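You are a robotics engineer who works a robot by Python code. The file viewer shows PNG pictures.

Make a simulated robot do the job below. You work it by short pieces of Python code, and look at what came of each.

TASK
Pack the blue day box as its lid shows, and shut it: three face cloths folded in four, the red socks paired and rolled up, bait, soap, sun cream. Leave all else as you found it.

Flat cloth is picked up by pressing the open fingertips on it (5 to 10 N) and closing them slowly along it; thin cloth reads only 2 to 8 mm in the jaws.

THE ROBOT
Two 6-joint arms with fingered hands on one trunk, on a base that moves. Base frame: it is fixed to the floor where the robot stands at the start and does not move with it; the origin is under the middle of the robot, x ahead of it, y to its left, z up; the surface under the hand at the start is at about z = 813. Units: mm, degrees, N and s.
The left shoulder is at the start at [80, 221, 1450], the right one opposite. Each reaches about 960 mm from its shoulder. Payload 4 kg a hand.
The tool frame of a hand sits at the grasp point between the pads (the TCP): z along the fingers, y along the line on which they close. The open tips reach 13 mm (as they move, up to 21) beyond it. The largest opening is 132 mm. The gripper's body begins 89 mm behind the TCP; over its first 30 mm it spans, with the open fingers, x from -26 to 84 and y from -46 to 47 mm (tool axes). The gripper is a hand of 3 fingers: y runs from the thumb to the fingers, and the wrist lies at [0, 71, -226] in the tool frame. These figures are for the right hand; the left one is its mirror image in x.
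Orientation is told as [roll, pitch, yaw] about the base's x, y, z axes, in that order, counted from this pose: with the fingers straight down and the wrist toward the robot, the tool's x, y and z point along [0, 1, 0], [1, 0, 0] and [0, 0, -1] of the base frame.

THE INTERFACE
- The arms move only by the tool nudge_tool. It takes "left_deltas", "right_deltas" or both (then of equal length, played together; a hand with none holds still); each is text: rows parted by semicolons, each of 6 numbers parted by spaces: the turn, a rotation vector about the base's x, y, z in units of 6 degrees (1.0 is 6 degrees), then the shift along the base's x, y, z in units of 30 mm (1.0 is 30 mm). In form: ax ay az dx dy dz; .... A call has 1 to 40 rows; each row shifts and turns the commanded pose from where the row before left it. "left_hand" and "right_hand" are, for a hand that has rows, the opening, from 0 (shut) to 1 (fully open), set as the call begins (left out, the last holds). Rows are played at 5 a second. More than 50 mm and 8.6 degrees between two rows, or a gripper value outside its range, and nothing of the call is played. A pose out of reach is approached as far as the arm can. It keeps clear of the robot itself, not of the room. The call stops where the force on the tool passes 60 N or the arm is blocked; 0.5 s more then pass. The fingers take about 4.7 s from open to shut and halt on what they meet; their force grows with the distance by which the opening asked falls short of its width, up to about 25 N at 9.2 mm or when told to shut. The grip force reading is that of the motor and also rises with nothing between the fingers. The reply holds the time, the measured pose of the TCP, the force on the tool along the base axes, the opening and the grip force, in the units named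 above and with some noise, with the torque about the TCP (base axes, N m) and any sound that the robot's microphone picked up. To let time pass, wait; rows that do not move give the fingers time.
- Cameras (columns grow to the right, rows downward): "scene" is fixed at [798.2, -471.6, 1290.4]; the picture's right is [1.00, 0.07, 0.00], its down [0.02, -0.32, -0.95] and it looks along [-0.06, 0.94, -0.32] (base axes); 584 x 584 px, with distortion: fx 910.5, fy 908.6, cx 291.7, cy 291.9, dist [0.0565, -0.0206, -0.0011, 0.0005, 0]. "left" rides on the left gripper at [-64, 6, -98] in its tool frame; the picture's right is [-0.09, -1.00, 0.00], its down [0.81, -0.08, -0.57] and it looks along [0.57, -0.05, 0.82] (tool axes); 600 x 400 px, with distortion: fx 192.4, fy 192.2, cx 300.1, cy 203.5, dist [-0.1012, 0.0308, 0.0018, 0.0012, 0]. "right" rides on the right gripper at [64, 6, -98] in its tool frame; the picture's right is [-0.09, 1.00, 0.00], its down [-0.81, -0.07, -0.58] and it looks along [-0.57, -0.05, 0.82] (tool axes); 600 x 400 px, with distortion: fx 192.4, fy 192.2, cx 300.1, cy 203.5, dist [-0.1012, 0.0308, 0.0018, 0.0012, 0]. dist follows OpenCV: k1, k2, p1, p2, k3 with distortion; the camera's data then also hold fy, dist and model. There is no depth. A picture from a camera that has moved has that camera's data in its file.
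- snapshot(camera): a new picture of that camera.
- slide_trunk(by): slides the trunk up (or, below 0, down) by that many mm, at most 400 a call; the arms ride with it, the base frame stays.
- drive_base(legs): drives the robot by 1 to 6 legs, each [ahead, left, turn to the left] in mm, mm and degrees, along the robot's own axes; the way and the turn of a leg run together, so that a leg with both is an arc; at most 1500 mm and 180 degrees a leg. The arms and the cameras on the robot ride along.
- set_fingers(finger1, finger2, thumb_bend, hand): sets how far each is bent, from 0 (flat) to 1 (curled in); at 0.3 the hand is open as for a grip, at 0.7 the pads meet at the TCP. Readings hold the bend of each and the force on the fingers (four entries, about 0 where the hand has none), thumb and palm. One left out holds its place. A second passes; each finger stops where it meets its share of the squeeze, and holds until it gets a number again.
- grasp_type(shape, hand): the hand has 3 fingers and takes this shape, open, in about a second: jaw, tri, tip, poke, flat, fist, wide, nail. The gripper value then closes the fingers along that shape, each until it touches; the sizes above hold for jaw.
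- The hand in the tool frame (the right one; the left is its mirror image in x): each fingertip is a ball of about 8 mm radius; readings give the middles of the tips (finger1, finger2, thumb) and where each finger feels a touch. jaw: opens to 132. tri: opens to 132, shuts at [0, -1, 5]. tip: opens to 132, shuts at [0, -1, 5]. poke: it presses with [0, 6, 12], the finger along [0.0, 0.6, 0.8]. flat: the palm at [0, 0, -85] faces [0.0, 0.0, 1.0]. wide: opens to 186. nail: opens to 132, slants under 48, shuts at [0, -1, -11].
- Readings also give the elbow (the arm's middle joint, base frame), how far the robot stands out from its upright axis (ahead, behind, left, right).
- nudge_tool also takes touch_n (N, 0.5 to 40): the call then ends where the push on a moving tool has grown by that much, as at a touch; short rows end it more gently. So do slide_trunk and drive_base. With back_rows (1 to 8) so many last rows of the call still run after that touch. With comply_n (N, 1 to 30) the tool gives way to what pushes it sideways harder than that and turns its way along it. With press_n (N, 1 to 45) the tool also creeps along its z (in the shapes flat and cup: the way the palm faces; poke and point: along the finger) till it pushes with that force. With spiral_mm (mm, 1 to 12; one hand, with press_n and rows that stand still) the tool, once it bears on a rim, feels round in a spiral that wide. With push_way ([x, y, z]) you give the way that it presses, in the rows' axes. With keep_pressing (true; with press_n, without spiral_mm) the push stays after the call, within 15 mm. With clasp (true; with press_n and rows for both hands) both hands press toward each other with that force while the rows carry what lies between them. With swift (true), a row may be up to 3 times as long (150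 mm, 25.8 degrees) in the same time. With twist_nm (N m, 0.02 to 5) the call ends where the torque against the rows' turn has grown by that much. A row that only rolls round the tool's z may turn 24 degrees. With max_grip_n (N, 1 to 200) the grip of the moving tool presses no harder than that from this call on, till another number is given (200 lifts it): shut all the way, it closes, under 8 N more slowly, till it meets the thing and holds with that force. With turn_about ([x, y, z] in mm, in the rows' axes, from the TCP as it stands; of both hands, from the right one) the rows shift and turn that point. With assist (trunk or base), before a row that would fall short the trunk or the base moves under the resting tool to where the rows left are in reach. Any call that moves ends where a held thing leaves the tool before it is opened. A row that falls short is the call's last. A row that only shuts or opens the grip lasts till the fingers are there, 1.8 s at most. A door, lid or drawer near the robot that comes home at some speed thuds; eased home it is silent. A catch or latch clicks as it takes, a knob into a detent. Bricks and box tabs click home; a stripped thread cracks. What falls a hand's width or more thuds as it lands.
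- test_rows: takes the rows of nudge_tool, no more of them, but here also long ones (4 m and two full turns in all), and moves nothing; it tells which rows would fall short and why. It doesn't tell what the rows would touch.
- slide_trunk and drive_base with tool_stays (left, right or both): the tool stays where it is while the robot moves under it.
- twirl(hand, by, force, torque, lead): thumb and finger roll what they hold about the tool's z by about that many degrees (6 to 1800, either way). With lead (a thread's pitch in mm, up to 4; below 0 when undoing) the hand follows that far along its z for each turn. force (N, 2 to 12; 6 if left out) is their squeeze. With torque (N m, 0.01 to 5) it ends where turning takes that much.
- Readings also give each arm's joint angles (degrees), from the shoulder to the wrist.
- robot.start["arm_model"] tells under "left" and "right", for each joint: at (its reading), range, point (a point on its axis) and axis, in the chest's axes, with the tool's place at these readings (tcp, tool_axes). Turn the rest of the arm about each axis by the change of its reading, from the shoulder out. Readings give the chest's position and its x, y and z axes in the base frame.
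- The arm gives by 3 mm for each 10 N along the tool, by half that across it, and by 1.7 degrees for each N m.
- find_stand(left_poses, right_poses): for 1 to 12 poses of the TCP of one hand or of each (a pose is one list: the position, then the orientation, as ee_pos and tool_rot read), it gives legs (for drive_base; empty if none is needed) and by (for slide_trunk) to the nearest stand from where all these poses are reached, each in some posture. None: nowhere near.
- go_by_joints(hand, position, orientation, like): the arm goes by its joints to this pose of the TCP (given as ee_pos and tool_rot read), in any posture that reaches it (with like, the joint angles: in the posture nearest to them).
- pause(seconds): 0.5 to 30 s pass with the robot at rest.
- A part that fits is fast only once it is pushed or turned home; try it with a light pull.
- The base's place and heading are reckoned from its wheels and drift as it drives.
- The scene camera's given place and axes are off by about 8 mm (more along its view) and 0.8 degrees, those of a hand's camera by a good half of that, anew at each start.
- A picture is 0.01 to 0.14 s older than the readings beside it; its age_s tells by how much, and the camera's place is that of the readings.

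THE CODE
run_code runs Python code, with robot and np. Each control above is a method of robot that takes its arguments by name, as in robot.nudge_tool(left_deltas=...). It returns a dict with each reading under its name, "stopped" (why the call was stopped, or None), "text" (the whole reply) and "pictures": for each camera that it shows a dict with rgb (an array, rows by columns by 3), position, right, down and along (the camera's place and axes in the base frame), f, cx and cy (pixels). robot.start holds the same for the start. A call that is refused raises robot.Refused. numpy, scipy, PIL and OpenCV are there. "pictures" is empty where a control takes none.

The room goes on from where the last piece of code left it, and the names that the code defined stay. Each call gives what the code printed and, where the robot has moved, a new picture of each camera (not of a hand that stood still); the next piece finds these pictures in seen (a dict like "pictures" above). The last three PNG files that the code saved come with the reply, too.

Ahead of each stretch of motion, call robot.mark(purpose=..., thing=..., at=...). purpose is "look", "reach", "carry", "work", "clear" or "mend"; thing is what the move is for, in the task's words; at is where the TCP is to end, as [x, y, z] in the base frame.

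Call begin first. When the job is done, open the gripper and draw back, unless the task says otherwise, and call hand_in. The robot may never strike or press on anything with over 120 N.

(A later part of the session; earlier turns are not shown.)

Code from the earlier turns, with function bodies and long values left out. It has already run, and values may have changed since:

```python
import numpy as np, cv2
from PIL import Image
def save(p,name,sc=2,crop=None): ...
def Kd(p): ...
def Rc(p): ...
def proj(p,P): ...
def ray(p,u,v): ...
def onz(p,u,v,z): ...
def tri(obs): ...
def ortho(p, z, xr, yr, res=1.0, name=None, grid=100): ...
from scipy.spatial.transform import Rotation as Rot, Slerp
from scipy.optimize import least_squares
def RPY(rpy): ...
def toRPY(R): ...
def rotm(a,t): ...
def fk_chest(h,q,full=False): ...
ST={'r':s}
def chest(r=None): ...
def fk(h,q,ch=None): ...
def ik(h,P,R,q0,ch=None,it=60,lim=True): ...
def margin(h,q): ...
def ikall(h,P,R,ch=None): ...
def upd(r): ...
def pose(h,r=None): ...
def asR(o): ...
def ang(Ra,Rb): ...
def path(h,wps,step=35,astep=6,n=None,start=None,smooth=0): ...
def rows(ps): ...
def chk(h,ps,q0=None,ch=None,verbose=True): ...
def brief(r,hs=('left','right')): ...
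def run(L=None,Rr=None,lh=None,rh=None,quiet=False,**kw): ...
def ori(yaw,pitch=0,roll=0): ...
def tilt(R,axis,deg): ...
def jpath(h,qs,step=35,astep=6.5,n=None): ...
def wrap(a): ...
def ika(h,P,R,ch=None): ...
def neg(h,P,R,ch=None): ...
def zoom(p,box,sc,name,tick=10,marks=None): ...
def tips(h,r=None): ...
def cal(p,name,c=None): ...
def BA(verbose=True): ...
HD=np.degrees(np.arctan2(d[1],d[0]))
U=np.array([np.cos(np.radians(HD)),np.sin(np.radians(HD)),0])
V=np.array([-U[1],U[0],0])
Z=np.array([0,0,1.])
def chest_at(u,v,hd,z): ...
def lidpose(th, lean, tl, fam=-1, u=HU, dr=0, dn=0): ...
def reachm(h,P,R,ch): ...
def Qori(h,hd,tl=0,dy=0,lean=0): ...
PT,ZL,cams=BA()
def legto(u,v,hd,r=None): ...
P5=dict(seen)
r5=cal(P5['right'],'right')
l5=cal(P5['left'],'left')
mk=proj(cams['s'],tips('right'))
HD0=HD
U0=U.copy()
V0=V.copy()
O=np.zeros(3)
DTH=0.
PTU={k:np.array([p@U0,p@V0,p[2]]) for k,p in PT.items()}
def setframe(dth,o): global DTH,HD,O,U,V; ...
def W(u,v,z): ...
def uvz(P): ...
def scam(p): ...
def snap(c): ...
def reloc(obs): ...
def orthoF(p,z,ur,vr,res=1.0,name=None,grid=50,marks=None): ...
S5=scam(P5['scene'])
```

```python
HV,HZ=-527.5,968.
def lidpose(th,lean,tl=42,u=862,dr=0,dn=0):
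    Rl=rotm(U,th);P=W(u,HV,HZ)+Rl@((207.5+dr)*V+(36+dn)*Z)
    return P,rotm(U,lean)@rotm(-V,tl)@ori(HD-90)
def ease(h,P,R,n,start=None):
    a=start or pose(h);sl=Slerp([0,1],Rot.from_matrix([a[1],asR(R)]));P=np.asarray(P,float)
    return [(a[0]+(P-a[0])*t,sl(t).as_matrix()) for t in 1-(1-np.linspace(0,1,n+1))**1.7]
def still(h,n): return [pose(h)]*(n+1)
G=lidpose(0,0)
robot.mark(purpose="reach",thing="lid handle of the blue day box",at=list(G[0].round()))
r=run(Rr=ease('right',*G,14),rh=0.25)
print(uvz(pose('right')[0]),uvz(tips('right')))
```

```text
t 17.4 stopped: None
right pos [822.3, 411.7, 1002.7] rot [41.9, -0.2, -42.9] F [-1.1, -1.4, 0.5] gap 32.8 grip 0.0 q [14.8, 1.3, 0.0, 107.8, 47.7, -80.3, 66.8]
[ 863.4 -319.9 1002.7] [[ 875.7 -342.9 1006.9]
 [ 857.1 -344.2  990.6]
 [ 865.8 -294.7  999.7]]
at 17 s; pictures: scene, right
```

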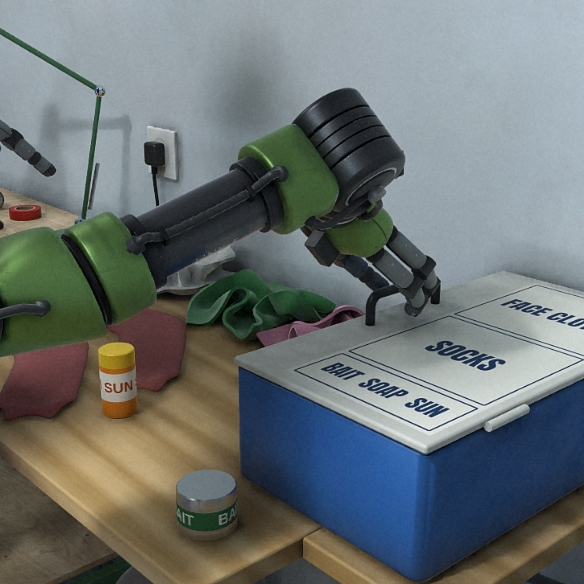

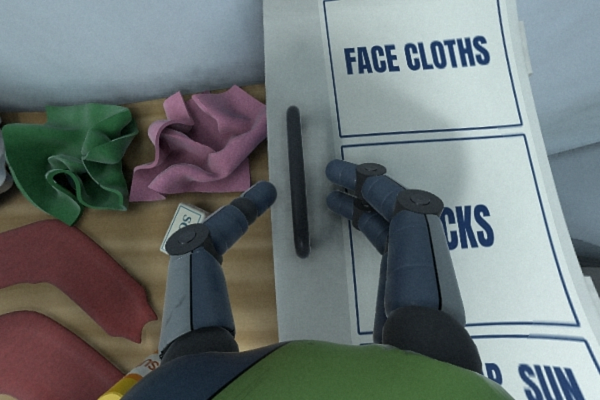

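```python
r=run(Rr=still('right',2),rh=0)
print(r['right_fingertips'],r['right_finger forces'])
def lean(th): return np.interp(th,[0,30,60,120],[0,15,38,95])
robot.mark(purpose="work",thing="lid of the blue day box",at=list(lidpose(105,80)[0].round()))
ps=[pose('right')]+[lidpose(t,lean(t)) for t in(2,4,6,8)]
r=run(Rr=ps,touch_n=18)
print(uvz(pose('right')[0]),r['right_fingertips']);print(r['text'])
```

```text
t 19.4 stopped: None
right pos [822.0, 412.7, 1001.1] rot [41.9, -0.3, -43.0] F [-1.4, 0.9, 0.5] gap 4.8 grip 25.5 q [14.7, 1.2, 0.0, 107.7, 47.7, -80.0, 66.8]
[[12.3, 8.9, 4.6], [-11.8, -0.7, 2.0], [0.3, -9.7, 3.6]] [15.0, 5.6, 0.0, 0.1, 21.4, 0.1]
t 21.3 stopped: None
right pos [827.3, 404.4, 1034.2] rot [42.2, 4.3, -42.8] F [-0.5, -2.1, -7.5] gap 4.5 grip 24.9 q [18.0, 2.5, 0.0, 110.7, 52.7, -84.5, 69.6]
[ 861.4 -328.5 1034.2] [[12.4, 10.6, 4.3], [-11.8, -0.7, 2.0], [-0.3, -10.4, 2.8]]
time: 21.3
left_ee_pos: [328.6, 671.7, 1079.5]
left_tool_rot: [-41.8, -0.2, 140.3]
left_force: [0.7, 1.4, 3.7]
left_moment: [-0.43, 0.47, -0.06]
left_finger_gap: 132.0
left_grip_force: 0.0
left_shape: jaw
left_bend: [0.3, 0.3, 0.3]
left_finger forces: [0.0, 0.0, 0.0, 0.0, 0.0, 0.0]
left_fingertips: [[-12.1, 74.2, 5.3], [11.1, 73.5, 5.1], [-0.2, -75.4, 3.2]]
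left_joint angles: [28.4, -7.9, 0.0, 131.0, 55.4, -101.0, 68.3]
left_elbow: [116.0, 298.0, 1093.0]
right_ee_pos: [827.3, 404.4, 1034.2]
right_tool_rot: [42.2, 4.3, -42.8]
right_force: [-0.5, -2.1, -7.5]
right_moment: [0.23, -0.2, -0.11]
right_finger_gap: 4.5
right_grip_force: 24.9
right_shape: jaw
right_bend: [0.69, 0.74, 0.68]
right_finger forces: [15.8, 7.8, 0.1, 0.0, 19.3, 0.1]
right_fingertips: [[12.4, 10.6, 4.3], [-11.8, -0.7, 2.0], [-0.3, -10.4, 2.8]]
right_touch: [[10.9, 4.5, 6.7], [-8.8, 2.5, -3.2], [1.0, -3.5, 1.5]]
right_joint angles: [18.0, 2.5, 0.0, 110.7, 52.7, -84.5, 69.6]
right_elbow: [505.0, 58.0, 1097.0]
right joints allow a turn about the tool's z of: [80.0, -60.0]
trunk travel left (down, up): [-723.0, 117.0]
robot x, y, heading: [238.0, 109.3, 50.4]
stands out: [630.0, 290.0, 420.0, 400.0]
chest position: [241.0, 110.7, 1469.9]
chest axes: [[0.6373, 0.7706, -0.0023], [-0.7706, 0.6373, 0.0005], [0.0019, 0.0014, 1.0]]
at 21 s; pictures: scene, right
```

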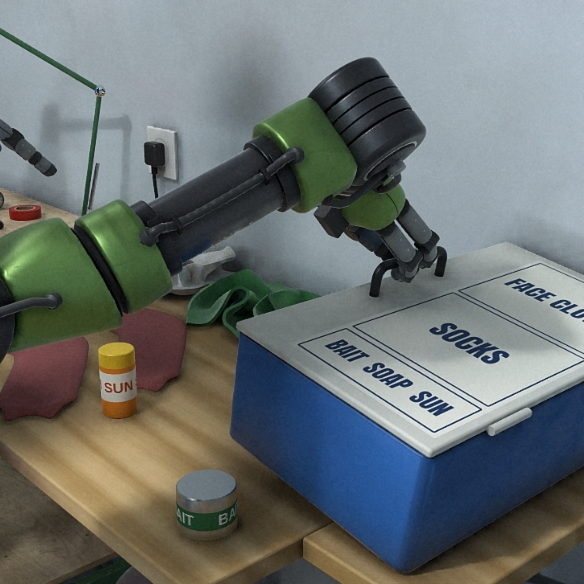

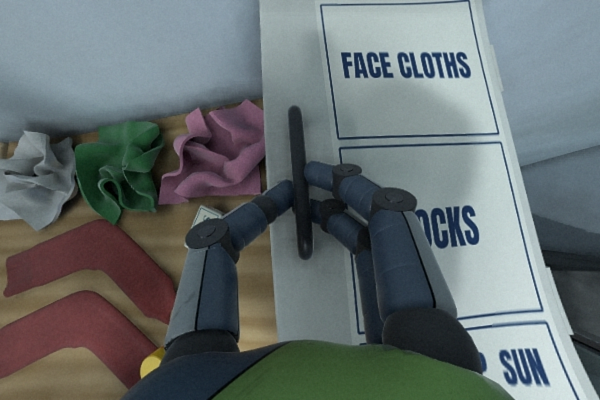

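```python
def Rzy(z,y):
    z=np.asarray(z,float);z=z/np.linalg.norm(z);y=np.asarray(y,float);y=y-z*(y@z);y/=np.linalg.norm(y);return np.array([np.cross(y,z),y,z]).T
def D(u,v,z): return u*U+v*V+z*Z
a=np.radians(30)
RS=Rzy(D(0,-np.cos(a),-np.sin(a)),-U)
for yw in(-4,-3,-2,0,2,3,4):
    Rr_=rotm(Z,yw)@RS
    t=np.array([[-12,51,12],[12,51,12],[0,-52,11]])@Rr_.T
    print(yw,(t@V).round(1),t[:,2].round(0))
RS=rotm(Z,3.7)@RS
PS=W(845,-258,932)
print(ika('left',PS,RS))
L=path('left',[(W(800,-60,1040),rotm(Z,0)@Slerp([0,1],Rot.from_matrix([pose('left')[1],RS]))(0.7).as_matrix()),(W(838,-195,968),RS),(PS,RS)],step=32,astep=6.5,smooth=3)
Q=chk('left',L)
for p,q in list(zip(L,Q))[::2]:
    T=p[0]+np.array([[-12,74,5],[12,74,5],[0,-75,4],[-84,6,-100],[0,71,-226]])@p[1].T
    print(uvz(p[0]),uvz(T).round().tolist(),q.round())
print(robot.test_rows(left_deltas=rows(L))['text'])
```

```text
-4 [ -0.8 -12.8 -13.1] [-16.   4.  -5.]
-3 [ -1.7 -13.7 -12.2] [-16.   4.  -5.]
-2 [ -2.6 -14.6 -11.3] [-16.   4.  -5.]
0 [ -4.4 -16.4  -9.5] [-16.   4.  -5.]
2 [ -6.2 -18.2  -7.7] [-16.   4.  -5.]
3 [ -7.1 -19.   -6.8] [-16.   4.  -5.]
4 [ -7.9 -19.9  -5.9] [-16.   4.  -5.]
[array([ -26.4,   18.9,    0. ,   63.2, -130.9,   23.5,   15.5]), array([ -26.4,   18.9,    0. ,   63.2,   49.1,  -23.5, -164.5])]
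left n 22 err 134.2 margin 0.0 maxdj 8.8 end q [-25.8  19.5   0.   63.1  49.4 -24.2 172. ]
[ 719.   219.1 1079.5] [[727.0, 294.0, 1084.0], [709.0, 293.0, 1068.0], [726.0, 144.0, 1076.0], [715.0, 224.0, 1210.0], [565.0, 281.0, 1248.0]] [  28.   -7.    0.  130.   55. -101.   68.]
[ 730.7  178.6 1073.8] [[730.0, 253.0, 1067.0], [711.0, 248.0, 1054.0], [746.0, 105.0, 1080.0], [742.0, 203.0, 1202.0], [592.0, 250.0, 1252.0]] [ 20.  -6.   0. 129.  53. -96.  86.]
[ 742.5  138.2 1068. ] [[732.0, 211.0, 1051.0], [712.0, 202.0, 1041.0], [767.0, 69.0, 1082.0], [765.0, 183.0, 1189.0], [618.0, 221.0, 1252.0]] [ 14.  -3.   0. 127.  51. -91. 102.]
[ 754.2   97.7 1062.3] [[733.0, 165.0, 1037.0], [713.0, 153.0, 1032.0], [789.0, 34.0, 1082.0], [786.0, 163.0, 1171.0], [644.0, 194.0, 1248.0]] [  8.  -1.   0. 124.  50. -86. 117.]
[ 766.    57.3 1056.6] [[734.0, 118.0, 1025.0], [715.0, 103.0, 1025.0], [810.0, 1.0, 1080.0], [802.0, 141.0, 1150.0], [668.0, 169.0, 1241.0]] [  4.   1.   0. 119.  48. -80. 131.]
[ 777.7   16.8 1050.9] [[735.0, 68.0, 1016.0], [718.0, 51.0, 1020.0], [831.0, -30.0, 1076.0], [815.0, 117.0, 1126.0], [689.0, 145.0, 1230.0]] [ -0.   4.   0. 115.  47. -75. 144.]
[ 789.5  -23.7 1044.8] [[737.0, 17.0, 1010.0], [723.0, -1.0, 1018.0], [851.0, -61.0, 1068.0], [823.0, 90.0, 1100.0], [708.0, 120.0, 1215.0]] [ -4.   5.   0. 110.  46. -69. 157.]
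[ 801.5  -65.7 1033.8] [[741.0, -36.0, 1001.0], [730.0, -54.0, 1013.0], [869.0, -92.0, 1054.0], [827.0, 58.0, 1068.0], [725.0, 93.0, 1192.0]] [ -8.   7.   0. 104.  44. -61. 169.]
[ 814.2 -110.3 1013.1] [[747.0, -93.0, 985.0], [740.0, -109.0, 1001.0], [886.0, -126.0, 1027.0], [829.0, 19.0, 1026.0], [738.0, 62.0, 1157.0]] [-12.   9.   0.  96.  44. -53. 172.]
[ 826.8 -156.2  988.7] [[755.0, -150.0, 968.0], [752.0, -164.0, 987.0], [901.0, -162.0, 995.0], [827.0, -26.0, 981.0], [748.0, 27.0, 1116.0]] [-16.  11.   0.  87.  44. -43. 172.]
[ 837.6 -204.7  962.1] [[764.0, -208.0, 949.0], [764.0, -220.0, 970.0], [913.0, -203.0, 960.0], [823.0, -77.0, 939.0], [754.0, -14.0, 1075.0]] [-20.  14.   0.  76.  46. -34. 172.]
[ 845. -258.  932.] [[771.0, -261.0, 919.0], [772.0, -273.0, 940.0], [920.0, -257.0, 930.0], [831.0, -130.0, 909.0], [762.0, -67.0, 1045.0]] [-26.  20.   0.  63.  49. -24. 172.]
left hand would fall short: row 15, 16, 17, 18, 19, 20 (row 15: joint 6 at its end (1 is at the shoulder); short by 10.0 mm and 3.0 degrees; another posture of the arm reaches the last pose; with assist the robot looks for a place from which the rows are in reach)
left fingertips at the last pose, as now bent (base frame): [[716.0, 385.0, 918.0], [726.0, 378.0, 939.0], [814.0, 498.0, 929.0]]
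at 21 s; pictures: scene
```

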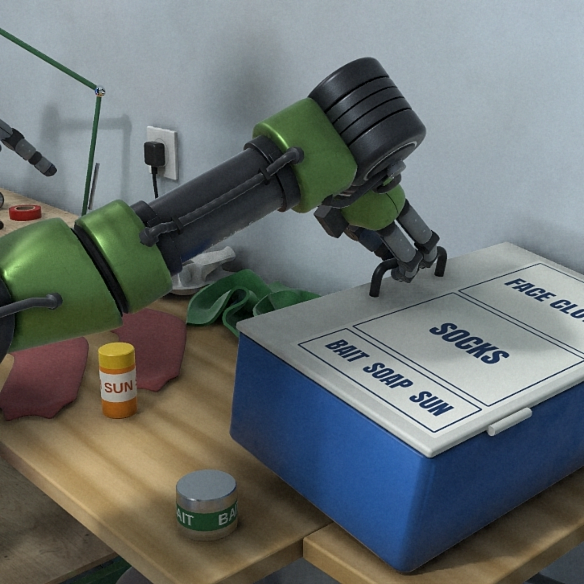

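```python
from scipy.optimize import brentq
TP=np.array([[-12,51,12],[12,51,12],[0,-52,11.]])
def steadyR(al,rho):
    a=np.radians(al);R=Rzy(D(0,-np.cos(a),-np.sin(a)),-U)
    R1=rotm(R[:,2],rho)@R
    if R1[2,1]>0:R1=rotm(R[:,2],-rho)@R
    def f(y):
        t=TP@(rotm(Z,y)@R1).T@V;return t[2]-t[:2].min()
    y=brentq(f,-60,60);return rotm(Z,y)@R1,y
for al in(25,30,35,40):
    for rho in(10,20,30,40):
        R,y=steadyR(al,rho);t=TP@R.T;P=W(835,-292,945)-np.array([0,0,t[:,2].max()])-V*(t@V).min()
        T=P+np.r_[TP,[[-84,6,-89],[-84,6,-120],[0,71,-226]]]@R.T
        print(al,rho,round(y),neg('left',P,R).round(),'n in tool',(R.T@-V).round(2).tolist(),uvz(T).round().astype(int).tolist())
```

```text
25 10 1 [-27.  20.   0.  58.  85. -25. 156.] n in tool [0.42, -0.06, 0.91] [[787, -282, 918], [783, -292, 939], [886, -292, 945], [842, -163, 903], [841, -135, 916], [762, -70, 1026]]
25 20 5 [-27.  19.   0.  56. 106. -24. 129.] n in tool [0.43, -0.06, 0.9] [[791, -282, 902], [784, -292, 923], [885, -292, 945], [848, -163, 898], [845, -135, 911], [749, -71, 1007]]
25 30 10 [-28.  19.   0.  54. 124. -26. 104.] n in tool [0.45, -0.06, 0.89] [[797, -281, 888], [786, -292, 907], [883, -292, 945], [852, -162, 895], [847, -134, 908], [737, -73, 989]]
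25 40 15 [-29.  18.   0.  52. 138. -30.  83.] n in tool [0.48, -0.06, 0.88] [[803, -281, 876], [790, -292, 893], [880, -292, 945], [854, -160, 895], [847, -133, 908], [725, -77, 974]]
30 10 1 [-28.  20.   0.  62.  67. -24. 171.] n in tool [0.5, -0.07, 0.87] [[787, -280, 919], [783, -292, 939], [886, -292, 945], [841, -160, 915], [841, -133, 930], [761, -79, 1045]]
30 20 6 [-28.  18.   0.  61.  86. -20. 146.] n in tool [0.5, -0.07, 0.86] [[791, -280, 904], [784, -292, 924], [886, -292, 945], [845, -160, 909], [842, -133, 925], [746, -80, 1027]]
30 30 12 [-29.  17.   0.  60. 110. -19. 117.] n in tool [0.53, -0.07, 0.85] [[796, -279, 891], [786, -292, 909], [884, -292, 945], [848, -159, 907], [842, -133, 922], [732, -82, 1010]]
30 40 18 [-31.  16.   0.  59. 131. -20.  88.] n in tool [0.56, -0.07, 0.83] [[802, -279, 879], [790, -292, 895], [881, -292, 945], [848, -158, 907], [840, -133, 922], [717, -87, 995]]
35 10 1 [ -29.   20.    0.   65.   51.  -25. -176.] n in tool [0.57, -0.07, 0.82] [[787, -278, 920], [783, -292, 939], [887, -292, 945], [841, -158, 926], [840, -133, 944], [760, -89, 1063]]
35 20 7 [-30.  18.   0.  65.  63. -19. 166.] n in tool [0.58, -0.08, 0.81] [[791, -278, 906], [784, -292, 925], [886, -292, 945], [843, -158, 921], [840, -133, 939], [744, -90, 1046]]
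35 30 13 [-31.  16.   0.  65.  84. -14. 140.] n in tool [0.6, -0.08, 0.8] [[795, -278, 894], [786, -292, 911], [884, -292, 945], [844, -157, 919], [838, -133, 937], [727, -94, 1031]]
35 40 20 [-33.  15.   0.  64. 115. -12. 103.] n in tool [0.63, -0.08, 0.77] [[801, -277, 883], [790, -292, 898], [882, -292, 945], [843, -157, 919], [834, -133, 937], [711, -100, 1016]]
40 10 2 [ -30.   20.    0.   68.   37.  -28. -165.] n in tool [0.64, -0.08, 0.77] [[787, -277, 922], [783, -292, 940], [887, -292, 945], [840, -157, 938], [839, -133, 958], [760, -100, 1081]]
40 20 8 [ -31.   18.    0.   69.   42.  -21. -175.] n in tool [0.65, -0.08, 0.76] [[790, -276, 909], [784, -292, 926], [886, -292, 945], [841, -157, 934], [837, -134, 954], [742, -102, 1065]]
40 30 15 [-32.  16.   0.  69.  49. -14. 172.] n in tool [0.67, -0.08, 0.74] [[795, -276, 897], [786, -292, 913], [885, -292, 945], [840, -157, 931], [834, -134, 951], [725, -106, 1050]]
40 40 23 [-34.  14.   0.  68.  65.  -7. 151.] n in tool [0.7, -0.09, 0.71] [[799, -275, 887], [789, -292, 901], [883, -292, 945], [838, -157, 931], [829, -135, 951], [707, -113, 1037]]
at 21 s; pictures: none, as the robot has not moved
```

```python
RS,_=steadyR(30,22);t=TP@RS.T;PSc=W(842,-292,945)-np.array([0,0,t[:,2].max()])-V*(t@V).min();print(uvz(PSc))
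PS=PSc+V*22
L=path('left',[(W(800,-70,1045),Slerp([0,1],Rot.from_matrix([pose('left')[1],RS]))(0.7).as_matrix()),(W(835,-205,975),RS),(PS,RS)],step=30,astep=6.5,smooth=3)
Q=chk('left',L)
for p,q in list(zip(L,Q))[::2]:
    T=p[0]+np.array([[-12,74,5],[12,74,5],[0,-75,4],[-84,6,-100],[0,71,-226]])@p[1].T
    print(uvz(p[0]),uvz(T).round().tolist(),q.round())
Rr=ease('right',lidpose(0,0)[0]-Z*1,lidpose(0,0)[1],10)
tr=robot.test_rows(left_deltas=rows(L));print(tr['text'])
if 'every row is in reach' in tr['text']:
    robot.mark(purpose="reach",thing="blue day box (to steady it)",at=list(PS.round()))
    r=run(L,Rr,lh=0.7)
    print(uvz(tips('left')),uvz(pose('right')[0]),r['left_fingertips'])
```

```text
[ 842.  -279.   933.6]
left n 20 err 0.0 margin 11.5 maxdj 10.1 end q [-26.   17.4   0.   61.9  89.6 -22.2 141. ]
[ 719.   219.1 1079.5] [[727.0, 294.0, 1084.0], [709.0, 293.0, 1068.0], [726.0, 144.0, 1076.0], [715.0, 224.0, 1210.0], [565.0, 281.0, 1248.0]] [  28.   -7.    0.  130.   55. -101.   68.]
[ 732.1  172.4 1073.9] [[734.0, 247.0, 1066.0], [714.0, 242.0, 1053.0], [746.0, 99.0, 1081.0], [742.0, 199.0, 1202.0], [593.0, 250.0, 1250.0]] [ 20.  -6.   0. 129.  55. -96.  85.]
[ 745.2  125.7 1068.4] [[739.0, 198.0, 1049.0], [718.0, 189.0, 1039.0], [766.0, 56.0, 1085.0], [768.0, 174.0, 1188.0], [621.0, 220.0, 1246.0]] [ 14.  -3.   0. 126.  55. -91. 100.]
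[ 758.2   79.  1062.8] [[742.0, 146.0, 1033.0], [722.0, 135.0, 1028.0], [788.0, 15.0, 1088.0], [790.0, 148.0, 1170.0], [647.0, 192.0, 1239.0]] [  8.  -1.   0. 122.  55. -84. 114.]
[ 771.3   32.3 1057.2] [[746.0, 92.0, 1020.0], [726.0, 78.0, 1019.0], [810.0, -25.0, 1088.0], [808.0, 120.0, 1147.0], [671.0, 164.0, 1226.0]] [  3.   1.   0. 118.  55. -77. 126.]
[ 784.4  -14.4 1051.5] [[749.0, 36.0, 1009.0], [731.0, 21.0, 1013.0], [831.0, -62.0, 1085.0], [823.0, 89.0, 1121.0], [692.0, 135.0, 1210.0]] [ -2.   3.   0. 112.  55. -70. 138.]
[ 797.5  -61.7 1042.6] [[753.0, -22.0, 998.0], [737.0, -37.0, 1006.0], [852.0, -100.0, 1077.0], [833.0, 55.0, 1090.0], [710.0, 105.0, 1187.0]] [ -6.   5.   0. 106.  56. -61. 148.]
[ 810.6 -111.1 1023.2] [[757.0, -82.0, 979.0], [744.0, -98.0, 991.0], [873.0, -139.0, 1055.0], [840.0, 14.0, 1047.0], [725.0, 70.0, 1150.0]] [-11.   6.   0.  98.  58. -51. 155.]
[ 823.6 -161.5  997.3] [[763.0, -145.0, 956.0], [753.0, -159.0, 973.0], [891.0, -179.0, 1025.0], [844.0, -32.0, 997.0], [736.0, 31.0, 1105.0]] [-16.   8.   0.  88.  63. -39. 160.]
[ 834.6 -210.5  968. ] [[769.0, -204.0, 932.0], [762.0, -216.0, 951.0], [906.0, -219.0, 990.0], [844.0, -82.0, 949.0], [743.0, -12.0, 1058.0]] [-21.  12.   0.  75.  74. -28. 158.]
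[ 842.  -257.   933.6] [[776.0, -250.0, 897.0], [769.0, -262.0, 917.0], [913.0, -266.0, 956.0], [852.0, -128.0, 914.0], [750.0, -58.0, 1024.0]] [-26.  17.   0.  62.  90. -22. 141.]
every row is in reach
left fingertips at the last pose, as now bent (base frame): [[713.0, 396.0, 897.0], [716.0, 382.0, 916.0], [817.0, 486.0, 956.0]]
t 25.8 stopped: None
left pos [761.2, 438.7, 933.1] rot [58.0, 18.8, -136.8] F [1.0, 2.1, 3.8] gap 93.0 grip 0.1 q [-26.3, 16.6, 0.0, 63.4, 87.7, -21.8, 142.9]
right pos [819.8, 412.0, 1005.1] rot [42.0, 0.2, -42.8] F [-3.2, 0.9, -2.2] gap 5.0 grip 25.2 q [14.7, 1.0, 0.0, 108.5, 48.1, -80.5, 67.2]
[[ 794.9 -251.7  903.5]
 [ 786.8 -263.9  922.6]
 [ 894.4 -264.1  948.4]] [ 861.9 -317.8 1005.1] [[-11.8, 54.1, 5.4], [12.3, 54.7, 5.4], [-0.3, -55.2, 4.5]]
at 26 s; pictures: scene, right, left
```

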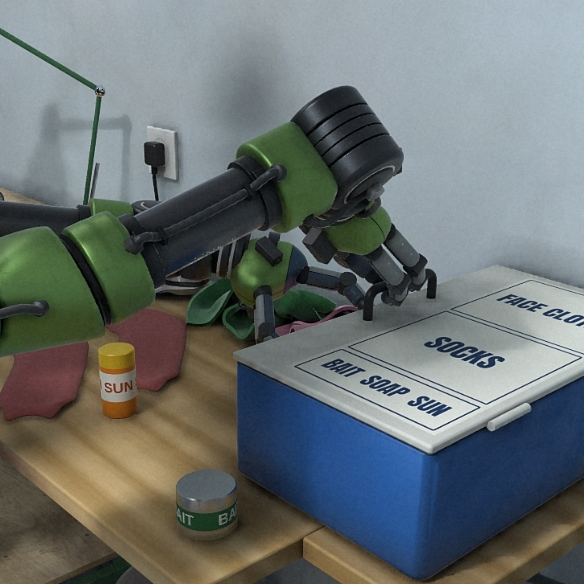

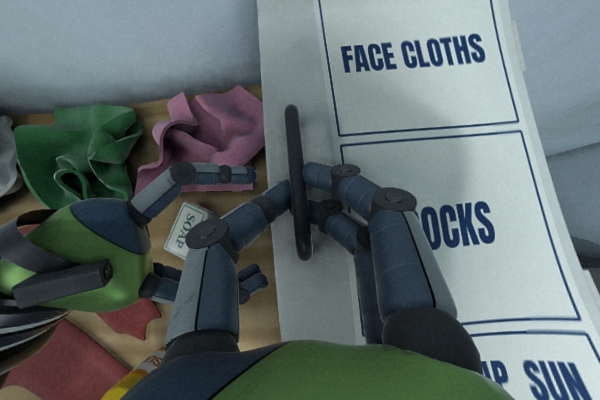

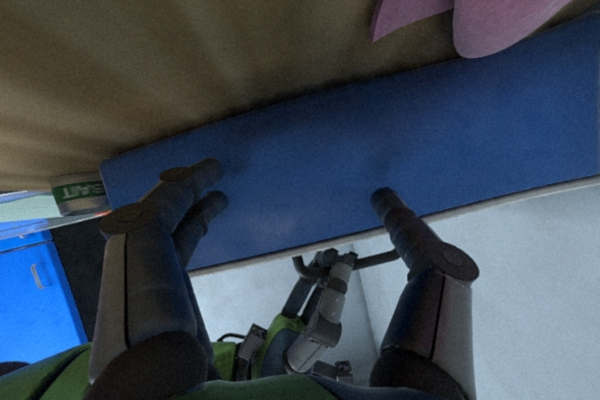

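```python
def shift(h,d,n,rot=None):
    P,R=pose(h);return [(P+np.asarray(d,float)*t,R) for t in np.linspace(0,1,n+1)]
robot.mark(purpose="work",thing="blue day box (to steady it)",at=list((PSc-Z*4).round()))
r=run(shift('left',-V*22-Z*4,4),shift('right',-Z*4,4))
FL0=np.array(r['left_force']);FR0=np.array([-1,-1,0.3])
def st(r=None):
    r=r or ST['r']
    for h,F0 in(('left',FL0),('right',FR0)):
        F=np.array(r[h+'_force'])-F0
        print(' ',h,'uvz',uvz(pose(h,r)[0]),'F uvz',np.array([F@U,F@V,F[2]]),'ff',r[h+'_finger forces'],'tips',r[h+'_fingertips'])
st()
r=run(still('left',8),press_n=20,push_way=list(-V),keep_pressing=True);st();print(uvz(tips('left')))
```

```text
t 27.1 stopped: None
left pos [776.1, 426.3, 929.1] rot [58.0, 18.8, -136.1] F [-4.5, 6.4, 3.0] gap 92.8 grip 0.0 q [-28.6, 18.2, 0.0, 60.4, 92.2, -18.9, 138.8]
right pos [822.0, 411.0, 1001.5] rot [42.2, 0.1, -42.8] F [2.4, -1.2, -0.6] gap 5.0 grip 25.6 q [15.0, 0.9, 0.0, 107.9, 48.3, -80.1, 66.3]
  left uvz [ 842.7 -276.   929.1] F uvz [0. 0. 0.] ff [0.1, 0.1, 0.1, 0.0, 6.4, 0.0] tips [[-11.8, 54.1, 5.4], [12.3, 54.7, 5.4], [-0.3, -55.2, 4.5]]
  right uvz [ 862.7 -320.1 1001.5] F uvz [ 2.2 -2.6 -0.9] ff [17.8, 0.1, 0.0, 0.1, 19.0, 0.1] tips [[12.1, 9.5, 3.7], [-11.9, -1.5, 1.1], [0.6, -8.6, 1.3]]
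t 29.2 stopped: None
left pos [782.8, 420.9, 927.8] rot [58.1, 18.9, -135.4] F [-10.3, 11.5, 3.2] gap 91.0 grip 0.0 q [-29.7, 18.7, 0.0, 59.4, 94.7, -17.1, 136.6]
  left uvz [ 843.3 -284.6  927.8] F uvz [-0.2  7.7  0.2] ff [0.0, 1.5, 0.1, 0.0, 13.4, 0.0] tips [[-11.8, 54.1, 5.4], [12.3, 54.7, 5.4], [0.0, -55.6, 4.4]]
  right uvz [ 862.6 -323.9 1000.5] F uvz [  1.5 -12.8  -3.2] ff [19.7, 0.0, 0.0, 0.1, 15.5, 0.0] tips [[12.8, 12.6, 4.9], [-12.0, -0.7, 0.6], [0.5, -6.8, 1.9]]
[[ 796.4 -280.8  898.1]
 [ 788.7 -293.2  917.3]
 [ 896.4 -290.8  943.6]]
at 29 s; pictures: scene, right, left
```

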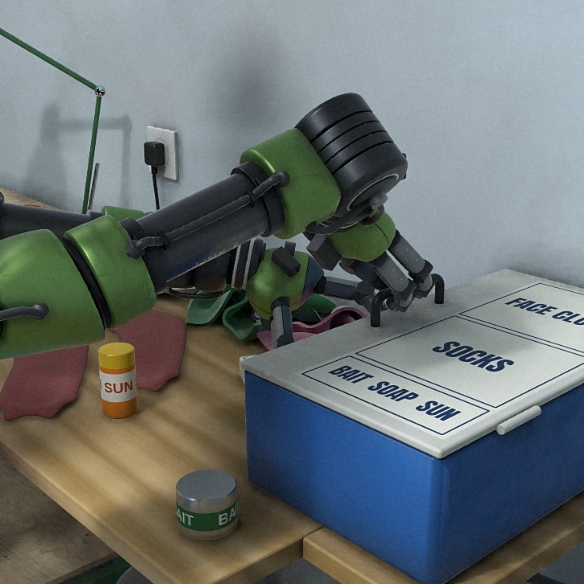

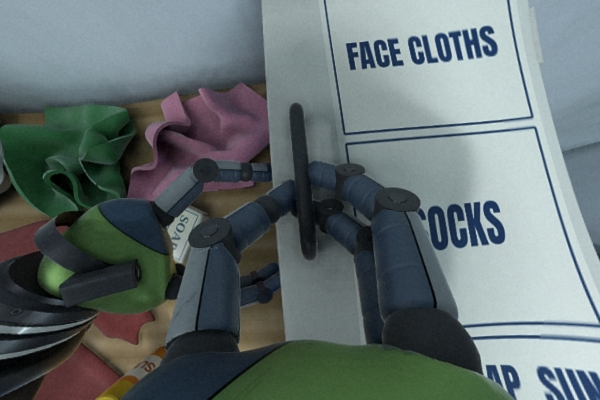

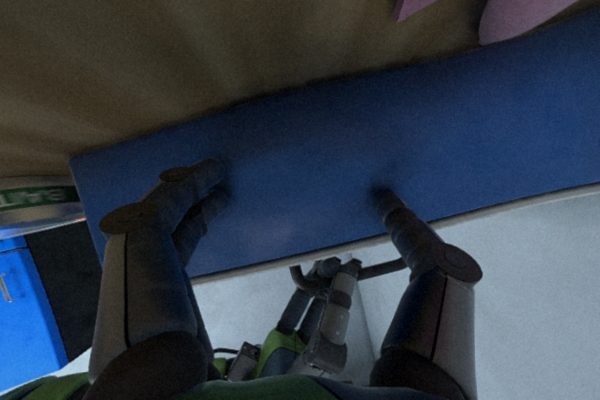

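```python
FL0=np.array([1.0,2.1,3.8])
robot.mark(purpose="work",thing="lid of the blue day box",at=list((pose('right')[0]+Z*12).round()))
r=run(Rr=shift('right',Z*12+V*2,6),touch_n=32);st()
```

```text
t 31.1 stopped: None
right pos [824.3, 408.7, 1008.1] rot [41.9, 0.1, -43.1] F [10.5, -10.2, -11.5] gap 3.0 grip 25.0 q [15.2, 1.2, 0.0, 109.0, 48.0, -81.2, 67.5]
  left uvz [ 843.4 -290.6  928.5] F uvz [-0.8 14.8  1.5] ff [0.0, 2.6, 0.0, 0.0, 12.4, 0.0] tips [[-11.8, 54.1, 5.4], [11.7, 53.9, 5.0], [0.6, -54.8, 4.2]]
  right uvz [ 862.5 -323.4 1008.1] F uvz [  1.1 -14.7 -11.8] ff [18.4, 11.0, 0.1, 0.1, 16.2, 0.1] tips [[12.4, 14.5, 7.1], [-11.2, 1.5, 2.0], [0.1, -5.2, 1.2]]
at 31 s; pictures: scene, right, left
```

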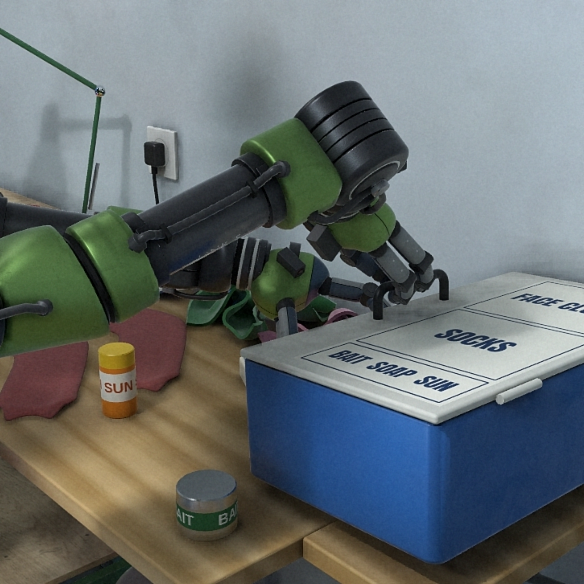

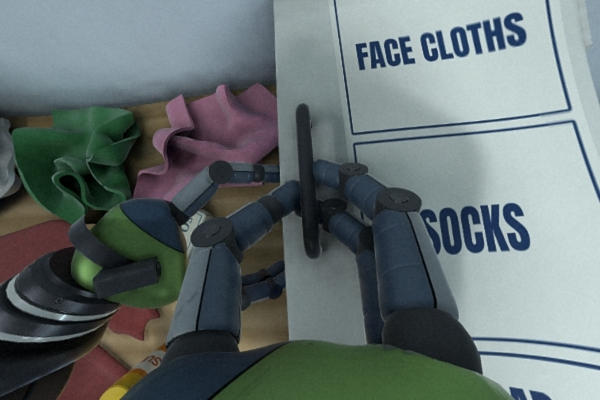

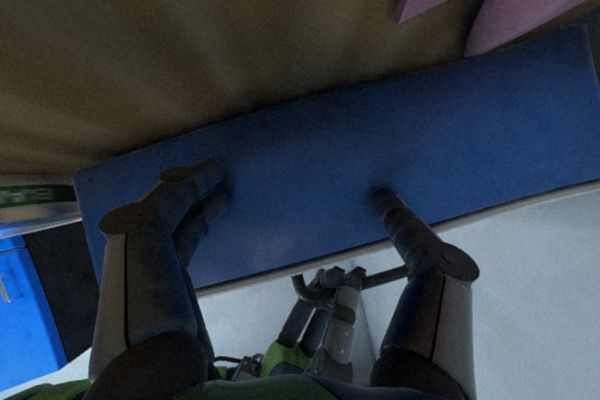

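```python
robot.mark(purpose="work",thing="lid of the blue day box",at=list((pose('right')[0]+Z*7).round()))
r=run(shift('left',V*3-Z*5,6),shift('right',Z*7,6));st();print(uvz(tips('left')))
```

```text
t 33.3 stopped: None
left pos [788.5, 414.8, 924.3] rot [58.1, 18.9, -135.7] F [-8.2, 9.8, 5.3] gap 93.0 grip 0.1 q [-30.5, 19.6, 0.0, 57.5, 98.5, -16.9, 132.7]
right pos [823.7, 409.4, 1015.0] rot [41.8, 0.1, -43.1] F [9.0, -8.8, -10.7] gap 3.0 grip 25.0 q [15.1, 1.5, 0.0, 109.9, 47.8, -81.9, 68.6]
  left uvz [ 842.7 -292.9  924.3] F uvz [-0.6 12.   1.5] ff [0.0, 2.2, 0.0, 0.1, 9.9, 0.0] tips [[-11.8, 54.1, 5.4], [10.8, 53.7, 5.5], [0.6, -54.8, 4.2]]
  right uvz [ 862.6 -322.5 1015. ] F uvz [  1.1 -12.6 -11. ] ff [18.0, 9.4, 0.0, 0.1, 16.9, 0.0] tips [[11.9, 15.1, 8.3], [-11.2, 1.5, 2.0], [0.1, -5.2, 1.2]]
[[ 795.8 -288.9  894.6]
 [ 789.4 -300.6  912.8]
 [ 894.8 -299.5  940.4]]
at 33 s; pictures: scene, right, left
```

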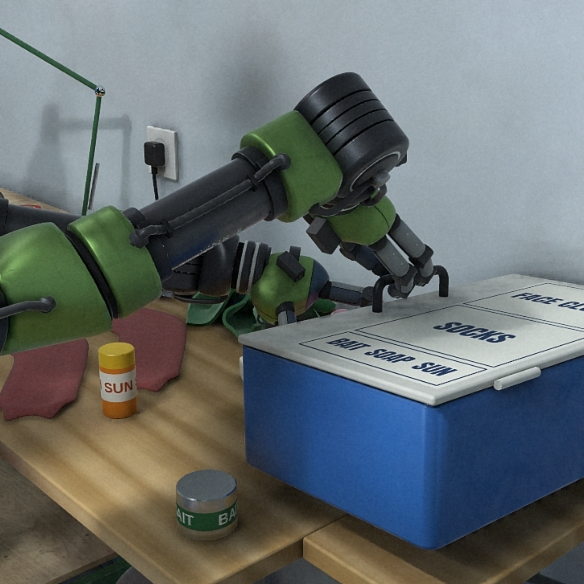

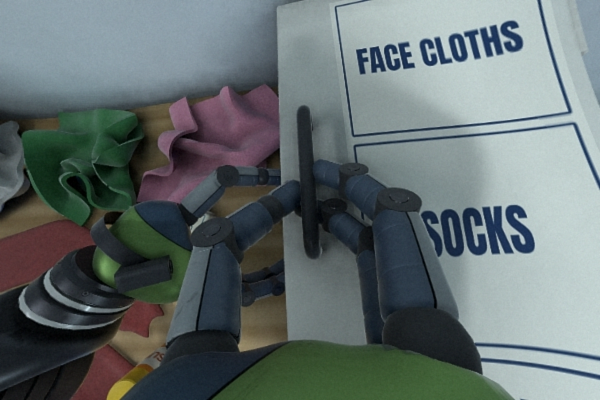

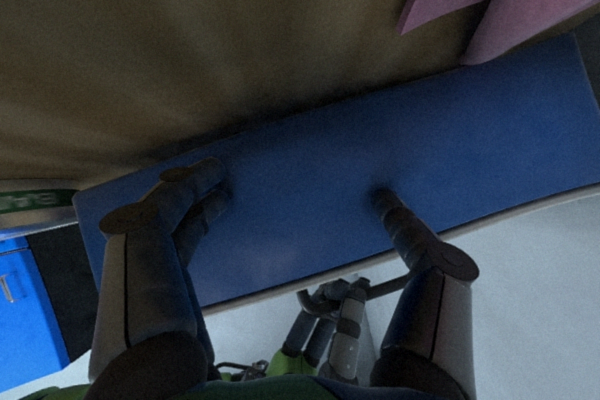

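```python
robot.mark(purpose="mend",thing="blue day box",at=list(lidpose(0,0)[0].round()))
Pl,Rl=pose('left');Pr,Rq=pose('right')
L=[(Pl+V*d,Rl) for d in(0,3,6,9,12,15,18,22,27,33,40)]
tgt=lidpose(0,0)[0]-Z*3
Rr=[(Pr+(tgt-Pr)*t,Rq) for t in(0,.1,.2,.3,.4,.5,.6,.7,.8,.9,1)]
r=run(L,Rr,lh=1.0);st()
r=upd(robot.grasp_type(shape='wide',hand='left'));print(r['left_fingertips'],r['left_bend'],r['left_finger_gap'],uvz(tips('left')),uvz(pose('left')[0]))
```

```text
t 36.0 stopped: None
left pos [760.9, 438.7, 924.4] rot [57.9, 18.8, -136.8] F [1.5, 1.8, 3.5] gap 132.0 grip 0.1 q [-26.3, 17.0, 0.0, 61.4, 91.8, -21.8, 138.4]
right pos [817.4, 413.2, 1005.0] rot [42.1, 0.2, -42.7] F [-2.2, 0.2, -2.4] gap 3.5 grip 24.7 q [14.4, 0.7, 0.0, 108.7, 48.0, -80.3, 67.2]
  left uvz [ 841.5 -256.5  924.4] F uvz [ 0.1 -0.6 -0.3] ff [0.1, 0.0, 0.1, 0.1, 0.1, 0.0] tips [[-12.4, 73.6, 4.7], [12.1, 75.0, 5.3], [0.4, -75.4, 6.1]]
  right uvz [ 861.2 -315.2 1005. ] F uvz [ 0.1  1.7 -2.7] ff [14.0, 0.1, 0.0, 0.0, 20.9, 0.0] tips [[12.3, 12.0, 6.0], [-12.2, -1.0, 0.8], [0.4, -7.4, 1.8]]
[[-11.7, 99.7, -10.7], [12.1, 99.5, -11.0], [0.0, -103.3, -14.5]] [0.06, 0.05, 0.19] 183.0 [[ 749.6 -235.2  888.1]
 [ 742.4 -247.2  907.4]
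 [ 937.3 -251.5  964.8]] [ 841.3 -257.   924.2]
at 37 s; pictures: scene, right, left
```

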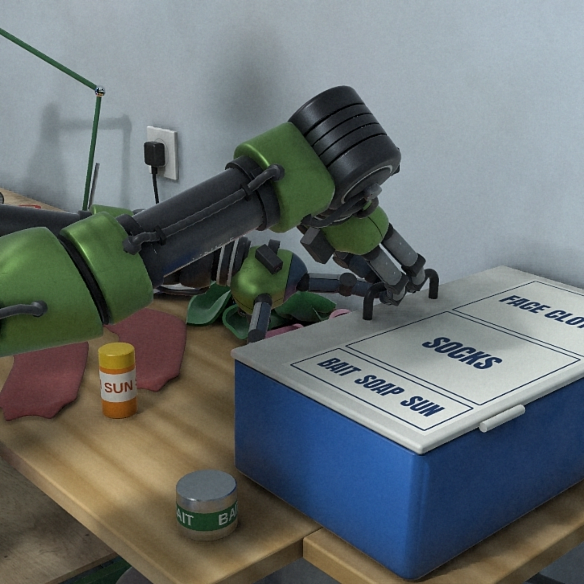

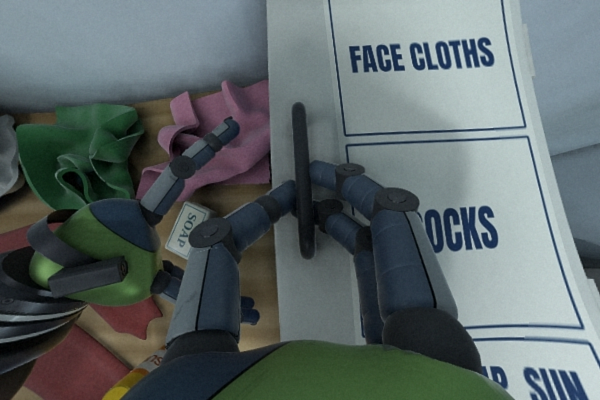

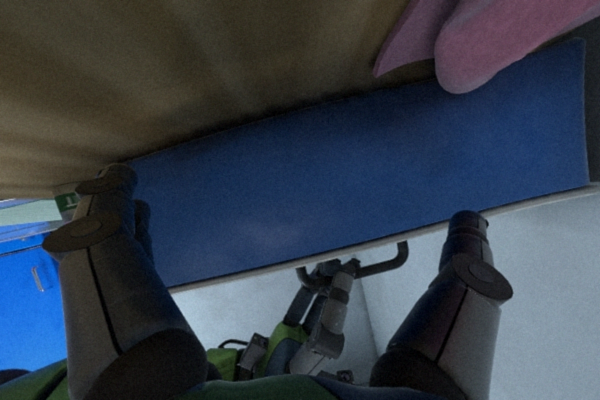

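```python
rc=snap('right');sc_=snap('scene')
print('lid edge',[uvz(onz(rc,*p,975)) for p in((269,60),(274,200),(281,320))])
TP=np.array([[-12,90,-2],[12,90,-2],[0,-91,-4.]])
RS,y=steadyR(32,22);RS=rotm(Z,-2.5)@RS
t=TP@RS.T;PSc=W(866,-289,951)-t[2]
T=PSc+np.r_[TP,[[-84,6,-89],[-84,6,-120],[0,71,-226]]]@RS.T;print(uvz(T).round(),neg('left',PSc,RS))
L=ease('left',PSc+V*10,RS,8);chk('left',L)
robot.mark(purpose="reach",thing="blue day box (to steady it)",at=list(PSc.round()))
r=run(L,shift('right',-Z*3,8),lh=0.88);st();print(uvz(tips('left')))
```

```text
lid edge [array([ 996.1, -294.6,  975. ]), array([ 863.1, -293.6,  975. ]), array([ 769.6, -293.2,  975. ])]
[[ 699. -269.  883.]
 [ 692. -281.  902.]
 [ 866. -289.  951.]
 [ 792. -164.  899.]
 [ 789. -138.  916.]
 [ 691.  -88. 1017.]] [-32.5  10.4   0.   70.4  79.9 -16.3 150.7]
left n 8 err 0.0 margin 20.9 maxdj 2.8 end q [-31.5   9.6   0.   71.5  79.3 -17.3 151.1]
t 39.7 stopped: None
left pos [733.2, 382.6, 919.7] rot [56.2, 18.6, -137.8] F [0.7, 2.6, 3.7] gap 164.8 grip 0.0 q [-31.7, 9.0, 0.0, 72.5, 79.2, -16.9, 151.3]
right pos [818.7, 412.1, 1000.8] rot [41.8, 0.3, -42.7] F [0.2, -2.3, -6.9] gap 2.2 grip 24.7 q [14.5, 0.8, 0.0, 108.1, 48.1, -80.2, 66.9]
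  left uvz [ 781.5 -274.2  919.7] F uvz [ 0.2  0.6 -0.1] ff [0.1, 0.1, 0.0, 0.0, 0.0, 0.0] tips [[-12.4, 89.1, -5.2], [11.3, 90.3, -5.7], [0.3, -91.4, -5.9]]
  right uvz [ 861.2 -317.  1000.8] F uvz [-0.1 -1.8 -7.2] ff [9.6, 0.1, 0.1, 0.0, 0.0, 0.1] tips [[11.9, 8.1, 5.6], [-12.2, -1.0, 0.8], [-0.5, -4.2, 0.2]]
[[ 700.7 -255.8  884.3]
 [ 692.1 -267.9  902.8]
 [ 867.1 -277.   952.2]]
at 40 s; pictures: scene, right, left
```

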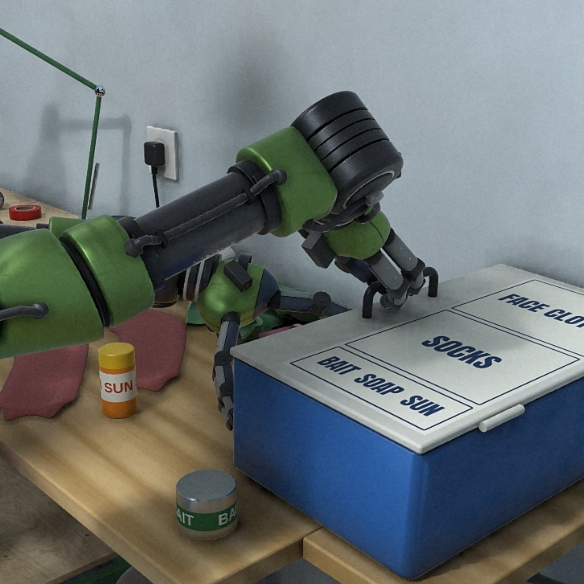

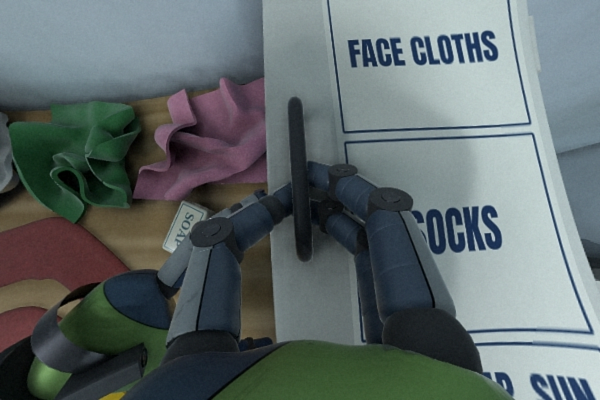

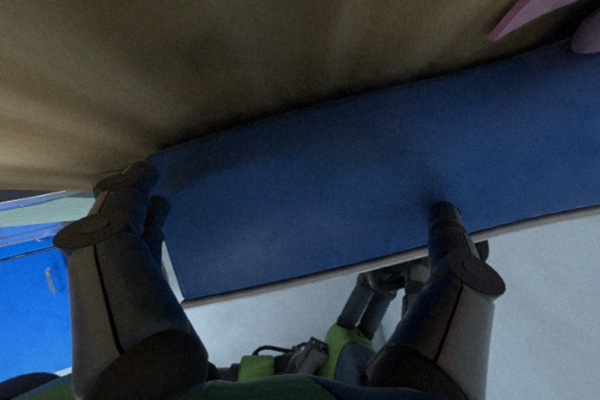

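```python
robot.mark(purpose="work",thing="blue day box (to steady it)",at=list((pose('left')[0]-V*20).round()))
r=run(shift('left',-V*22+Z*1.5,11),touch_n=8);st();print(uvz(tips('left')),r.get('left_touch'))
```

```text
t 42.1 stopped: stopped in row 10 (left hand): the force on the tool changed by as much as was asked; the commanded pose now lies on the row's line, as far along as the tool got
left pos [740.7, 376.4, 920.8] rot [56.8, 18.7, -136.8] F [-1.2, 4.9, 4.4] gap 164.0 grip 0.2 q [-33.1, 9.6, 0.0, 71.6, 80.6, -14.7, 150.6]
  left uvz [ 782.1 -283.9  920.8] F uvz [0.6 3.5 0.6] ff [0.0, 0.1, 0.0, 0.0, 3.7, 0.0] tips [[-12.4, 89.1, -5.2], [11.3, 90.3, -5.7], [0.3, -91.4, -5.9]]
  right uvz [ 861.8 -318.1 1002. ] F uvz [ 0.7 -2.8 -6.5] ff [10.1, 0.0, 0.0, 0.0, 0.0, 0.0] tips [[12.1, 7.8, 6.2], [-12.2, -1.0, 0.8], [-0.5, -4.2, 0.2]]
[[ 701.1 -267.1  885.1]
 [ 692.6 -279.1  903.8]
 [ 867.6 -285.2  953.4]] [None, None, [4.2, -91.7, -0.3]]
at 42 s; pictures: scene, left
```

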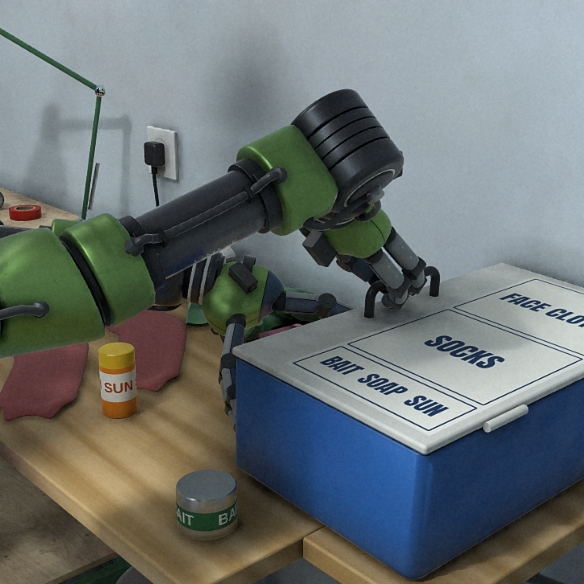

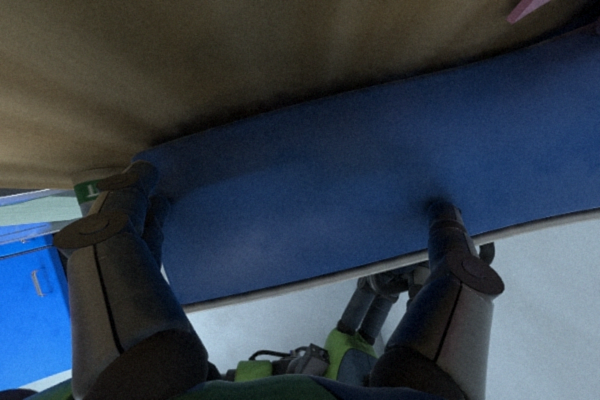

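```python
def rel(h,ds):
    P,R=pose(h);return [(P,R)]+[(P+D(*d),R) for d in ds]
r=run(rel('left',[(0,-3,0),(0,-6,0),(0,-8,-1),(0,-9,-2),(0,-9,-4),(0,-9,-6),(0,-9,-6),(0,-9,-6)]),rel('right',[(0,1,0),(0,2,0),(0,2,0),(0,2,1),(0,2,3),(0,2,5),(0,2,5),(0,2,5)]));st();print(uvz(tips('left')),r.get('left_touch'),r.get('right_touch'))
```

```text
t 44.2 stopped: None
left pos [745.8, 372.6, 917.7] rot [56.6, 19.3, -136.2] F [-7.4, 8.2, 8.3] gap 164.2 grip 3.9 q [-34.1, 9.9, 0.0, 70.6, 84.3, -12.8, 146.7]
right pos [821.3, 411.4, 1003.6] rot [41.4, 0.4, -43.2] F [7.1, -6.3, -13.9] gap 0.0 grip 24.8 q [14.7, 1.1, 0.0, 108.4, 47.8, -80.6, 67.9]
  left uvz [ 782.7 -290.3  917.7] F uvz [-1.2 10.3  4.5] ff [0.0, 0.4, 0.0, 0.1, 10.1, 0.1] tips [[-11.5, 84.8, -1.8], [12.0, 86.1, -3.3], [-0.6, -92.6, -8.5]]
  right uvz [ 862.5 -319.3 1003.6] F uvz [  1.6  -9.5 -14.2] ff [13.7, 0.1, 0.0, 0.1, 0.0, 0.1] tips [[11.3, 10.0, 7.0], [-12.2, -1.0, 2.6], [-0.2, -2.3, 0.2]]
[[ 706.1 -277.8  881.5]
 [ 697.5 -289.   900.4]
 [ 869.  -288.   952.2]] [None, [15.1, 86.2, 3.8], [4.5, -96.4, -3.1]] [[14.3, 7.4, 4.1], None, None]
at 44 s; pictures: scene, left
```

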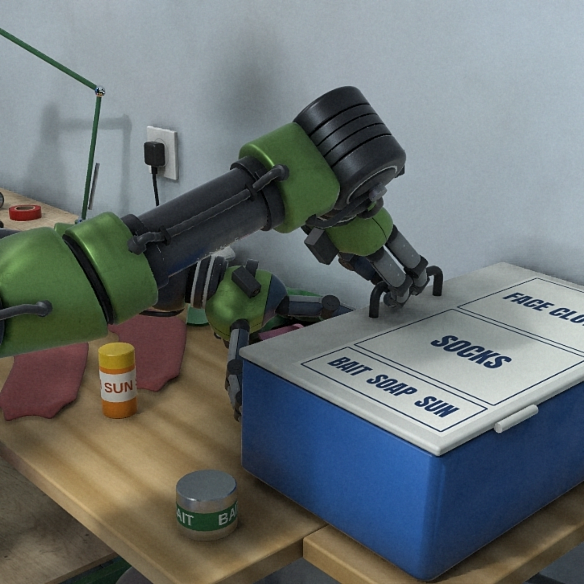

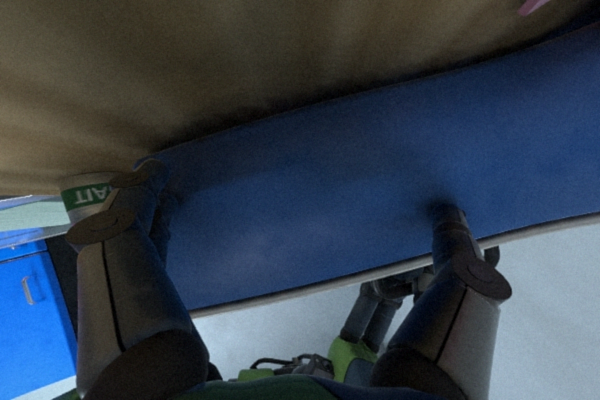

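```python
r=run(rel('left',[(0,-1,0),(0,-2,-1),(0,-2,-2),(0,-2,-3),(0,-2,-3),(0,-2,-3)]),rel('right',[(0,1,1),(0,1.5,2.5),(0,2,4),(0,2,6),(0,2,6),(0,2,6)]));st();print(uvz(tips('left')),r.get('left_touch'),r.get('right_touch'))
```

```text
t 46.1 stopped: None
left pos [746.8, 371.9, 915.3] rot [56.6, 19.4, -135.9] F [-7.9, 9.2, 8.7] gap 165.5 grip 7.5 q [-34.4, 10.1, 0.0, 69.9, 87.1, -12.4, 143.8]
right pos [819.2, 412.2, 1008.7] rot [41.3, 0.4, -43.2] F [8.5, -7.6, -15.1] gap 0.0 grip 25.3 q [14.4, 1.2, 0.0, 109.2, 47.6, -81.0, 68.9]
  left uvz [ 782.9 -291.5  915.3] F uvz [-0.8 11.4  4.9] ff [0.0, 0.3, 0.0, 0.0, 11.1, 0.0] tips [[-11.5, 84.8, -1.8], [12.0, 84.7, -2.3], [-0.2, -93.3, -8.1]]
  right uvz [ 861.6 -317.2 1008.7] F uvz [  1.6 -11.5 -15.4] ff [15.4, 0.0, 0.1, 0.0, 0.0, 0.0] tips [[12.4, 12.2, 6.4], [-12.2, -1.0, 2.6], [-0.2, -2.3, 0.2]]
[[ 706.3 -279.4  879. ]
 [ 699.1 -291.6  897.8]
 [ 869.7 -289.3  950.3]] [None, [15.1, 83.8, 4.2], [3.8, -98.3, -2.4]] [[14.4, 8.3, 5.3], None, None]
at 46 s; pictures: scene, right
```

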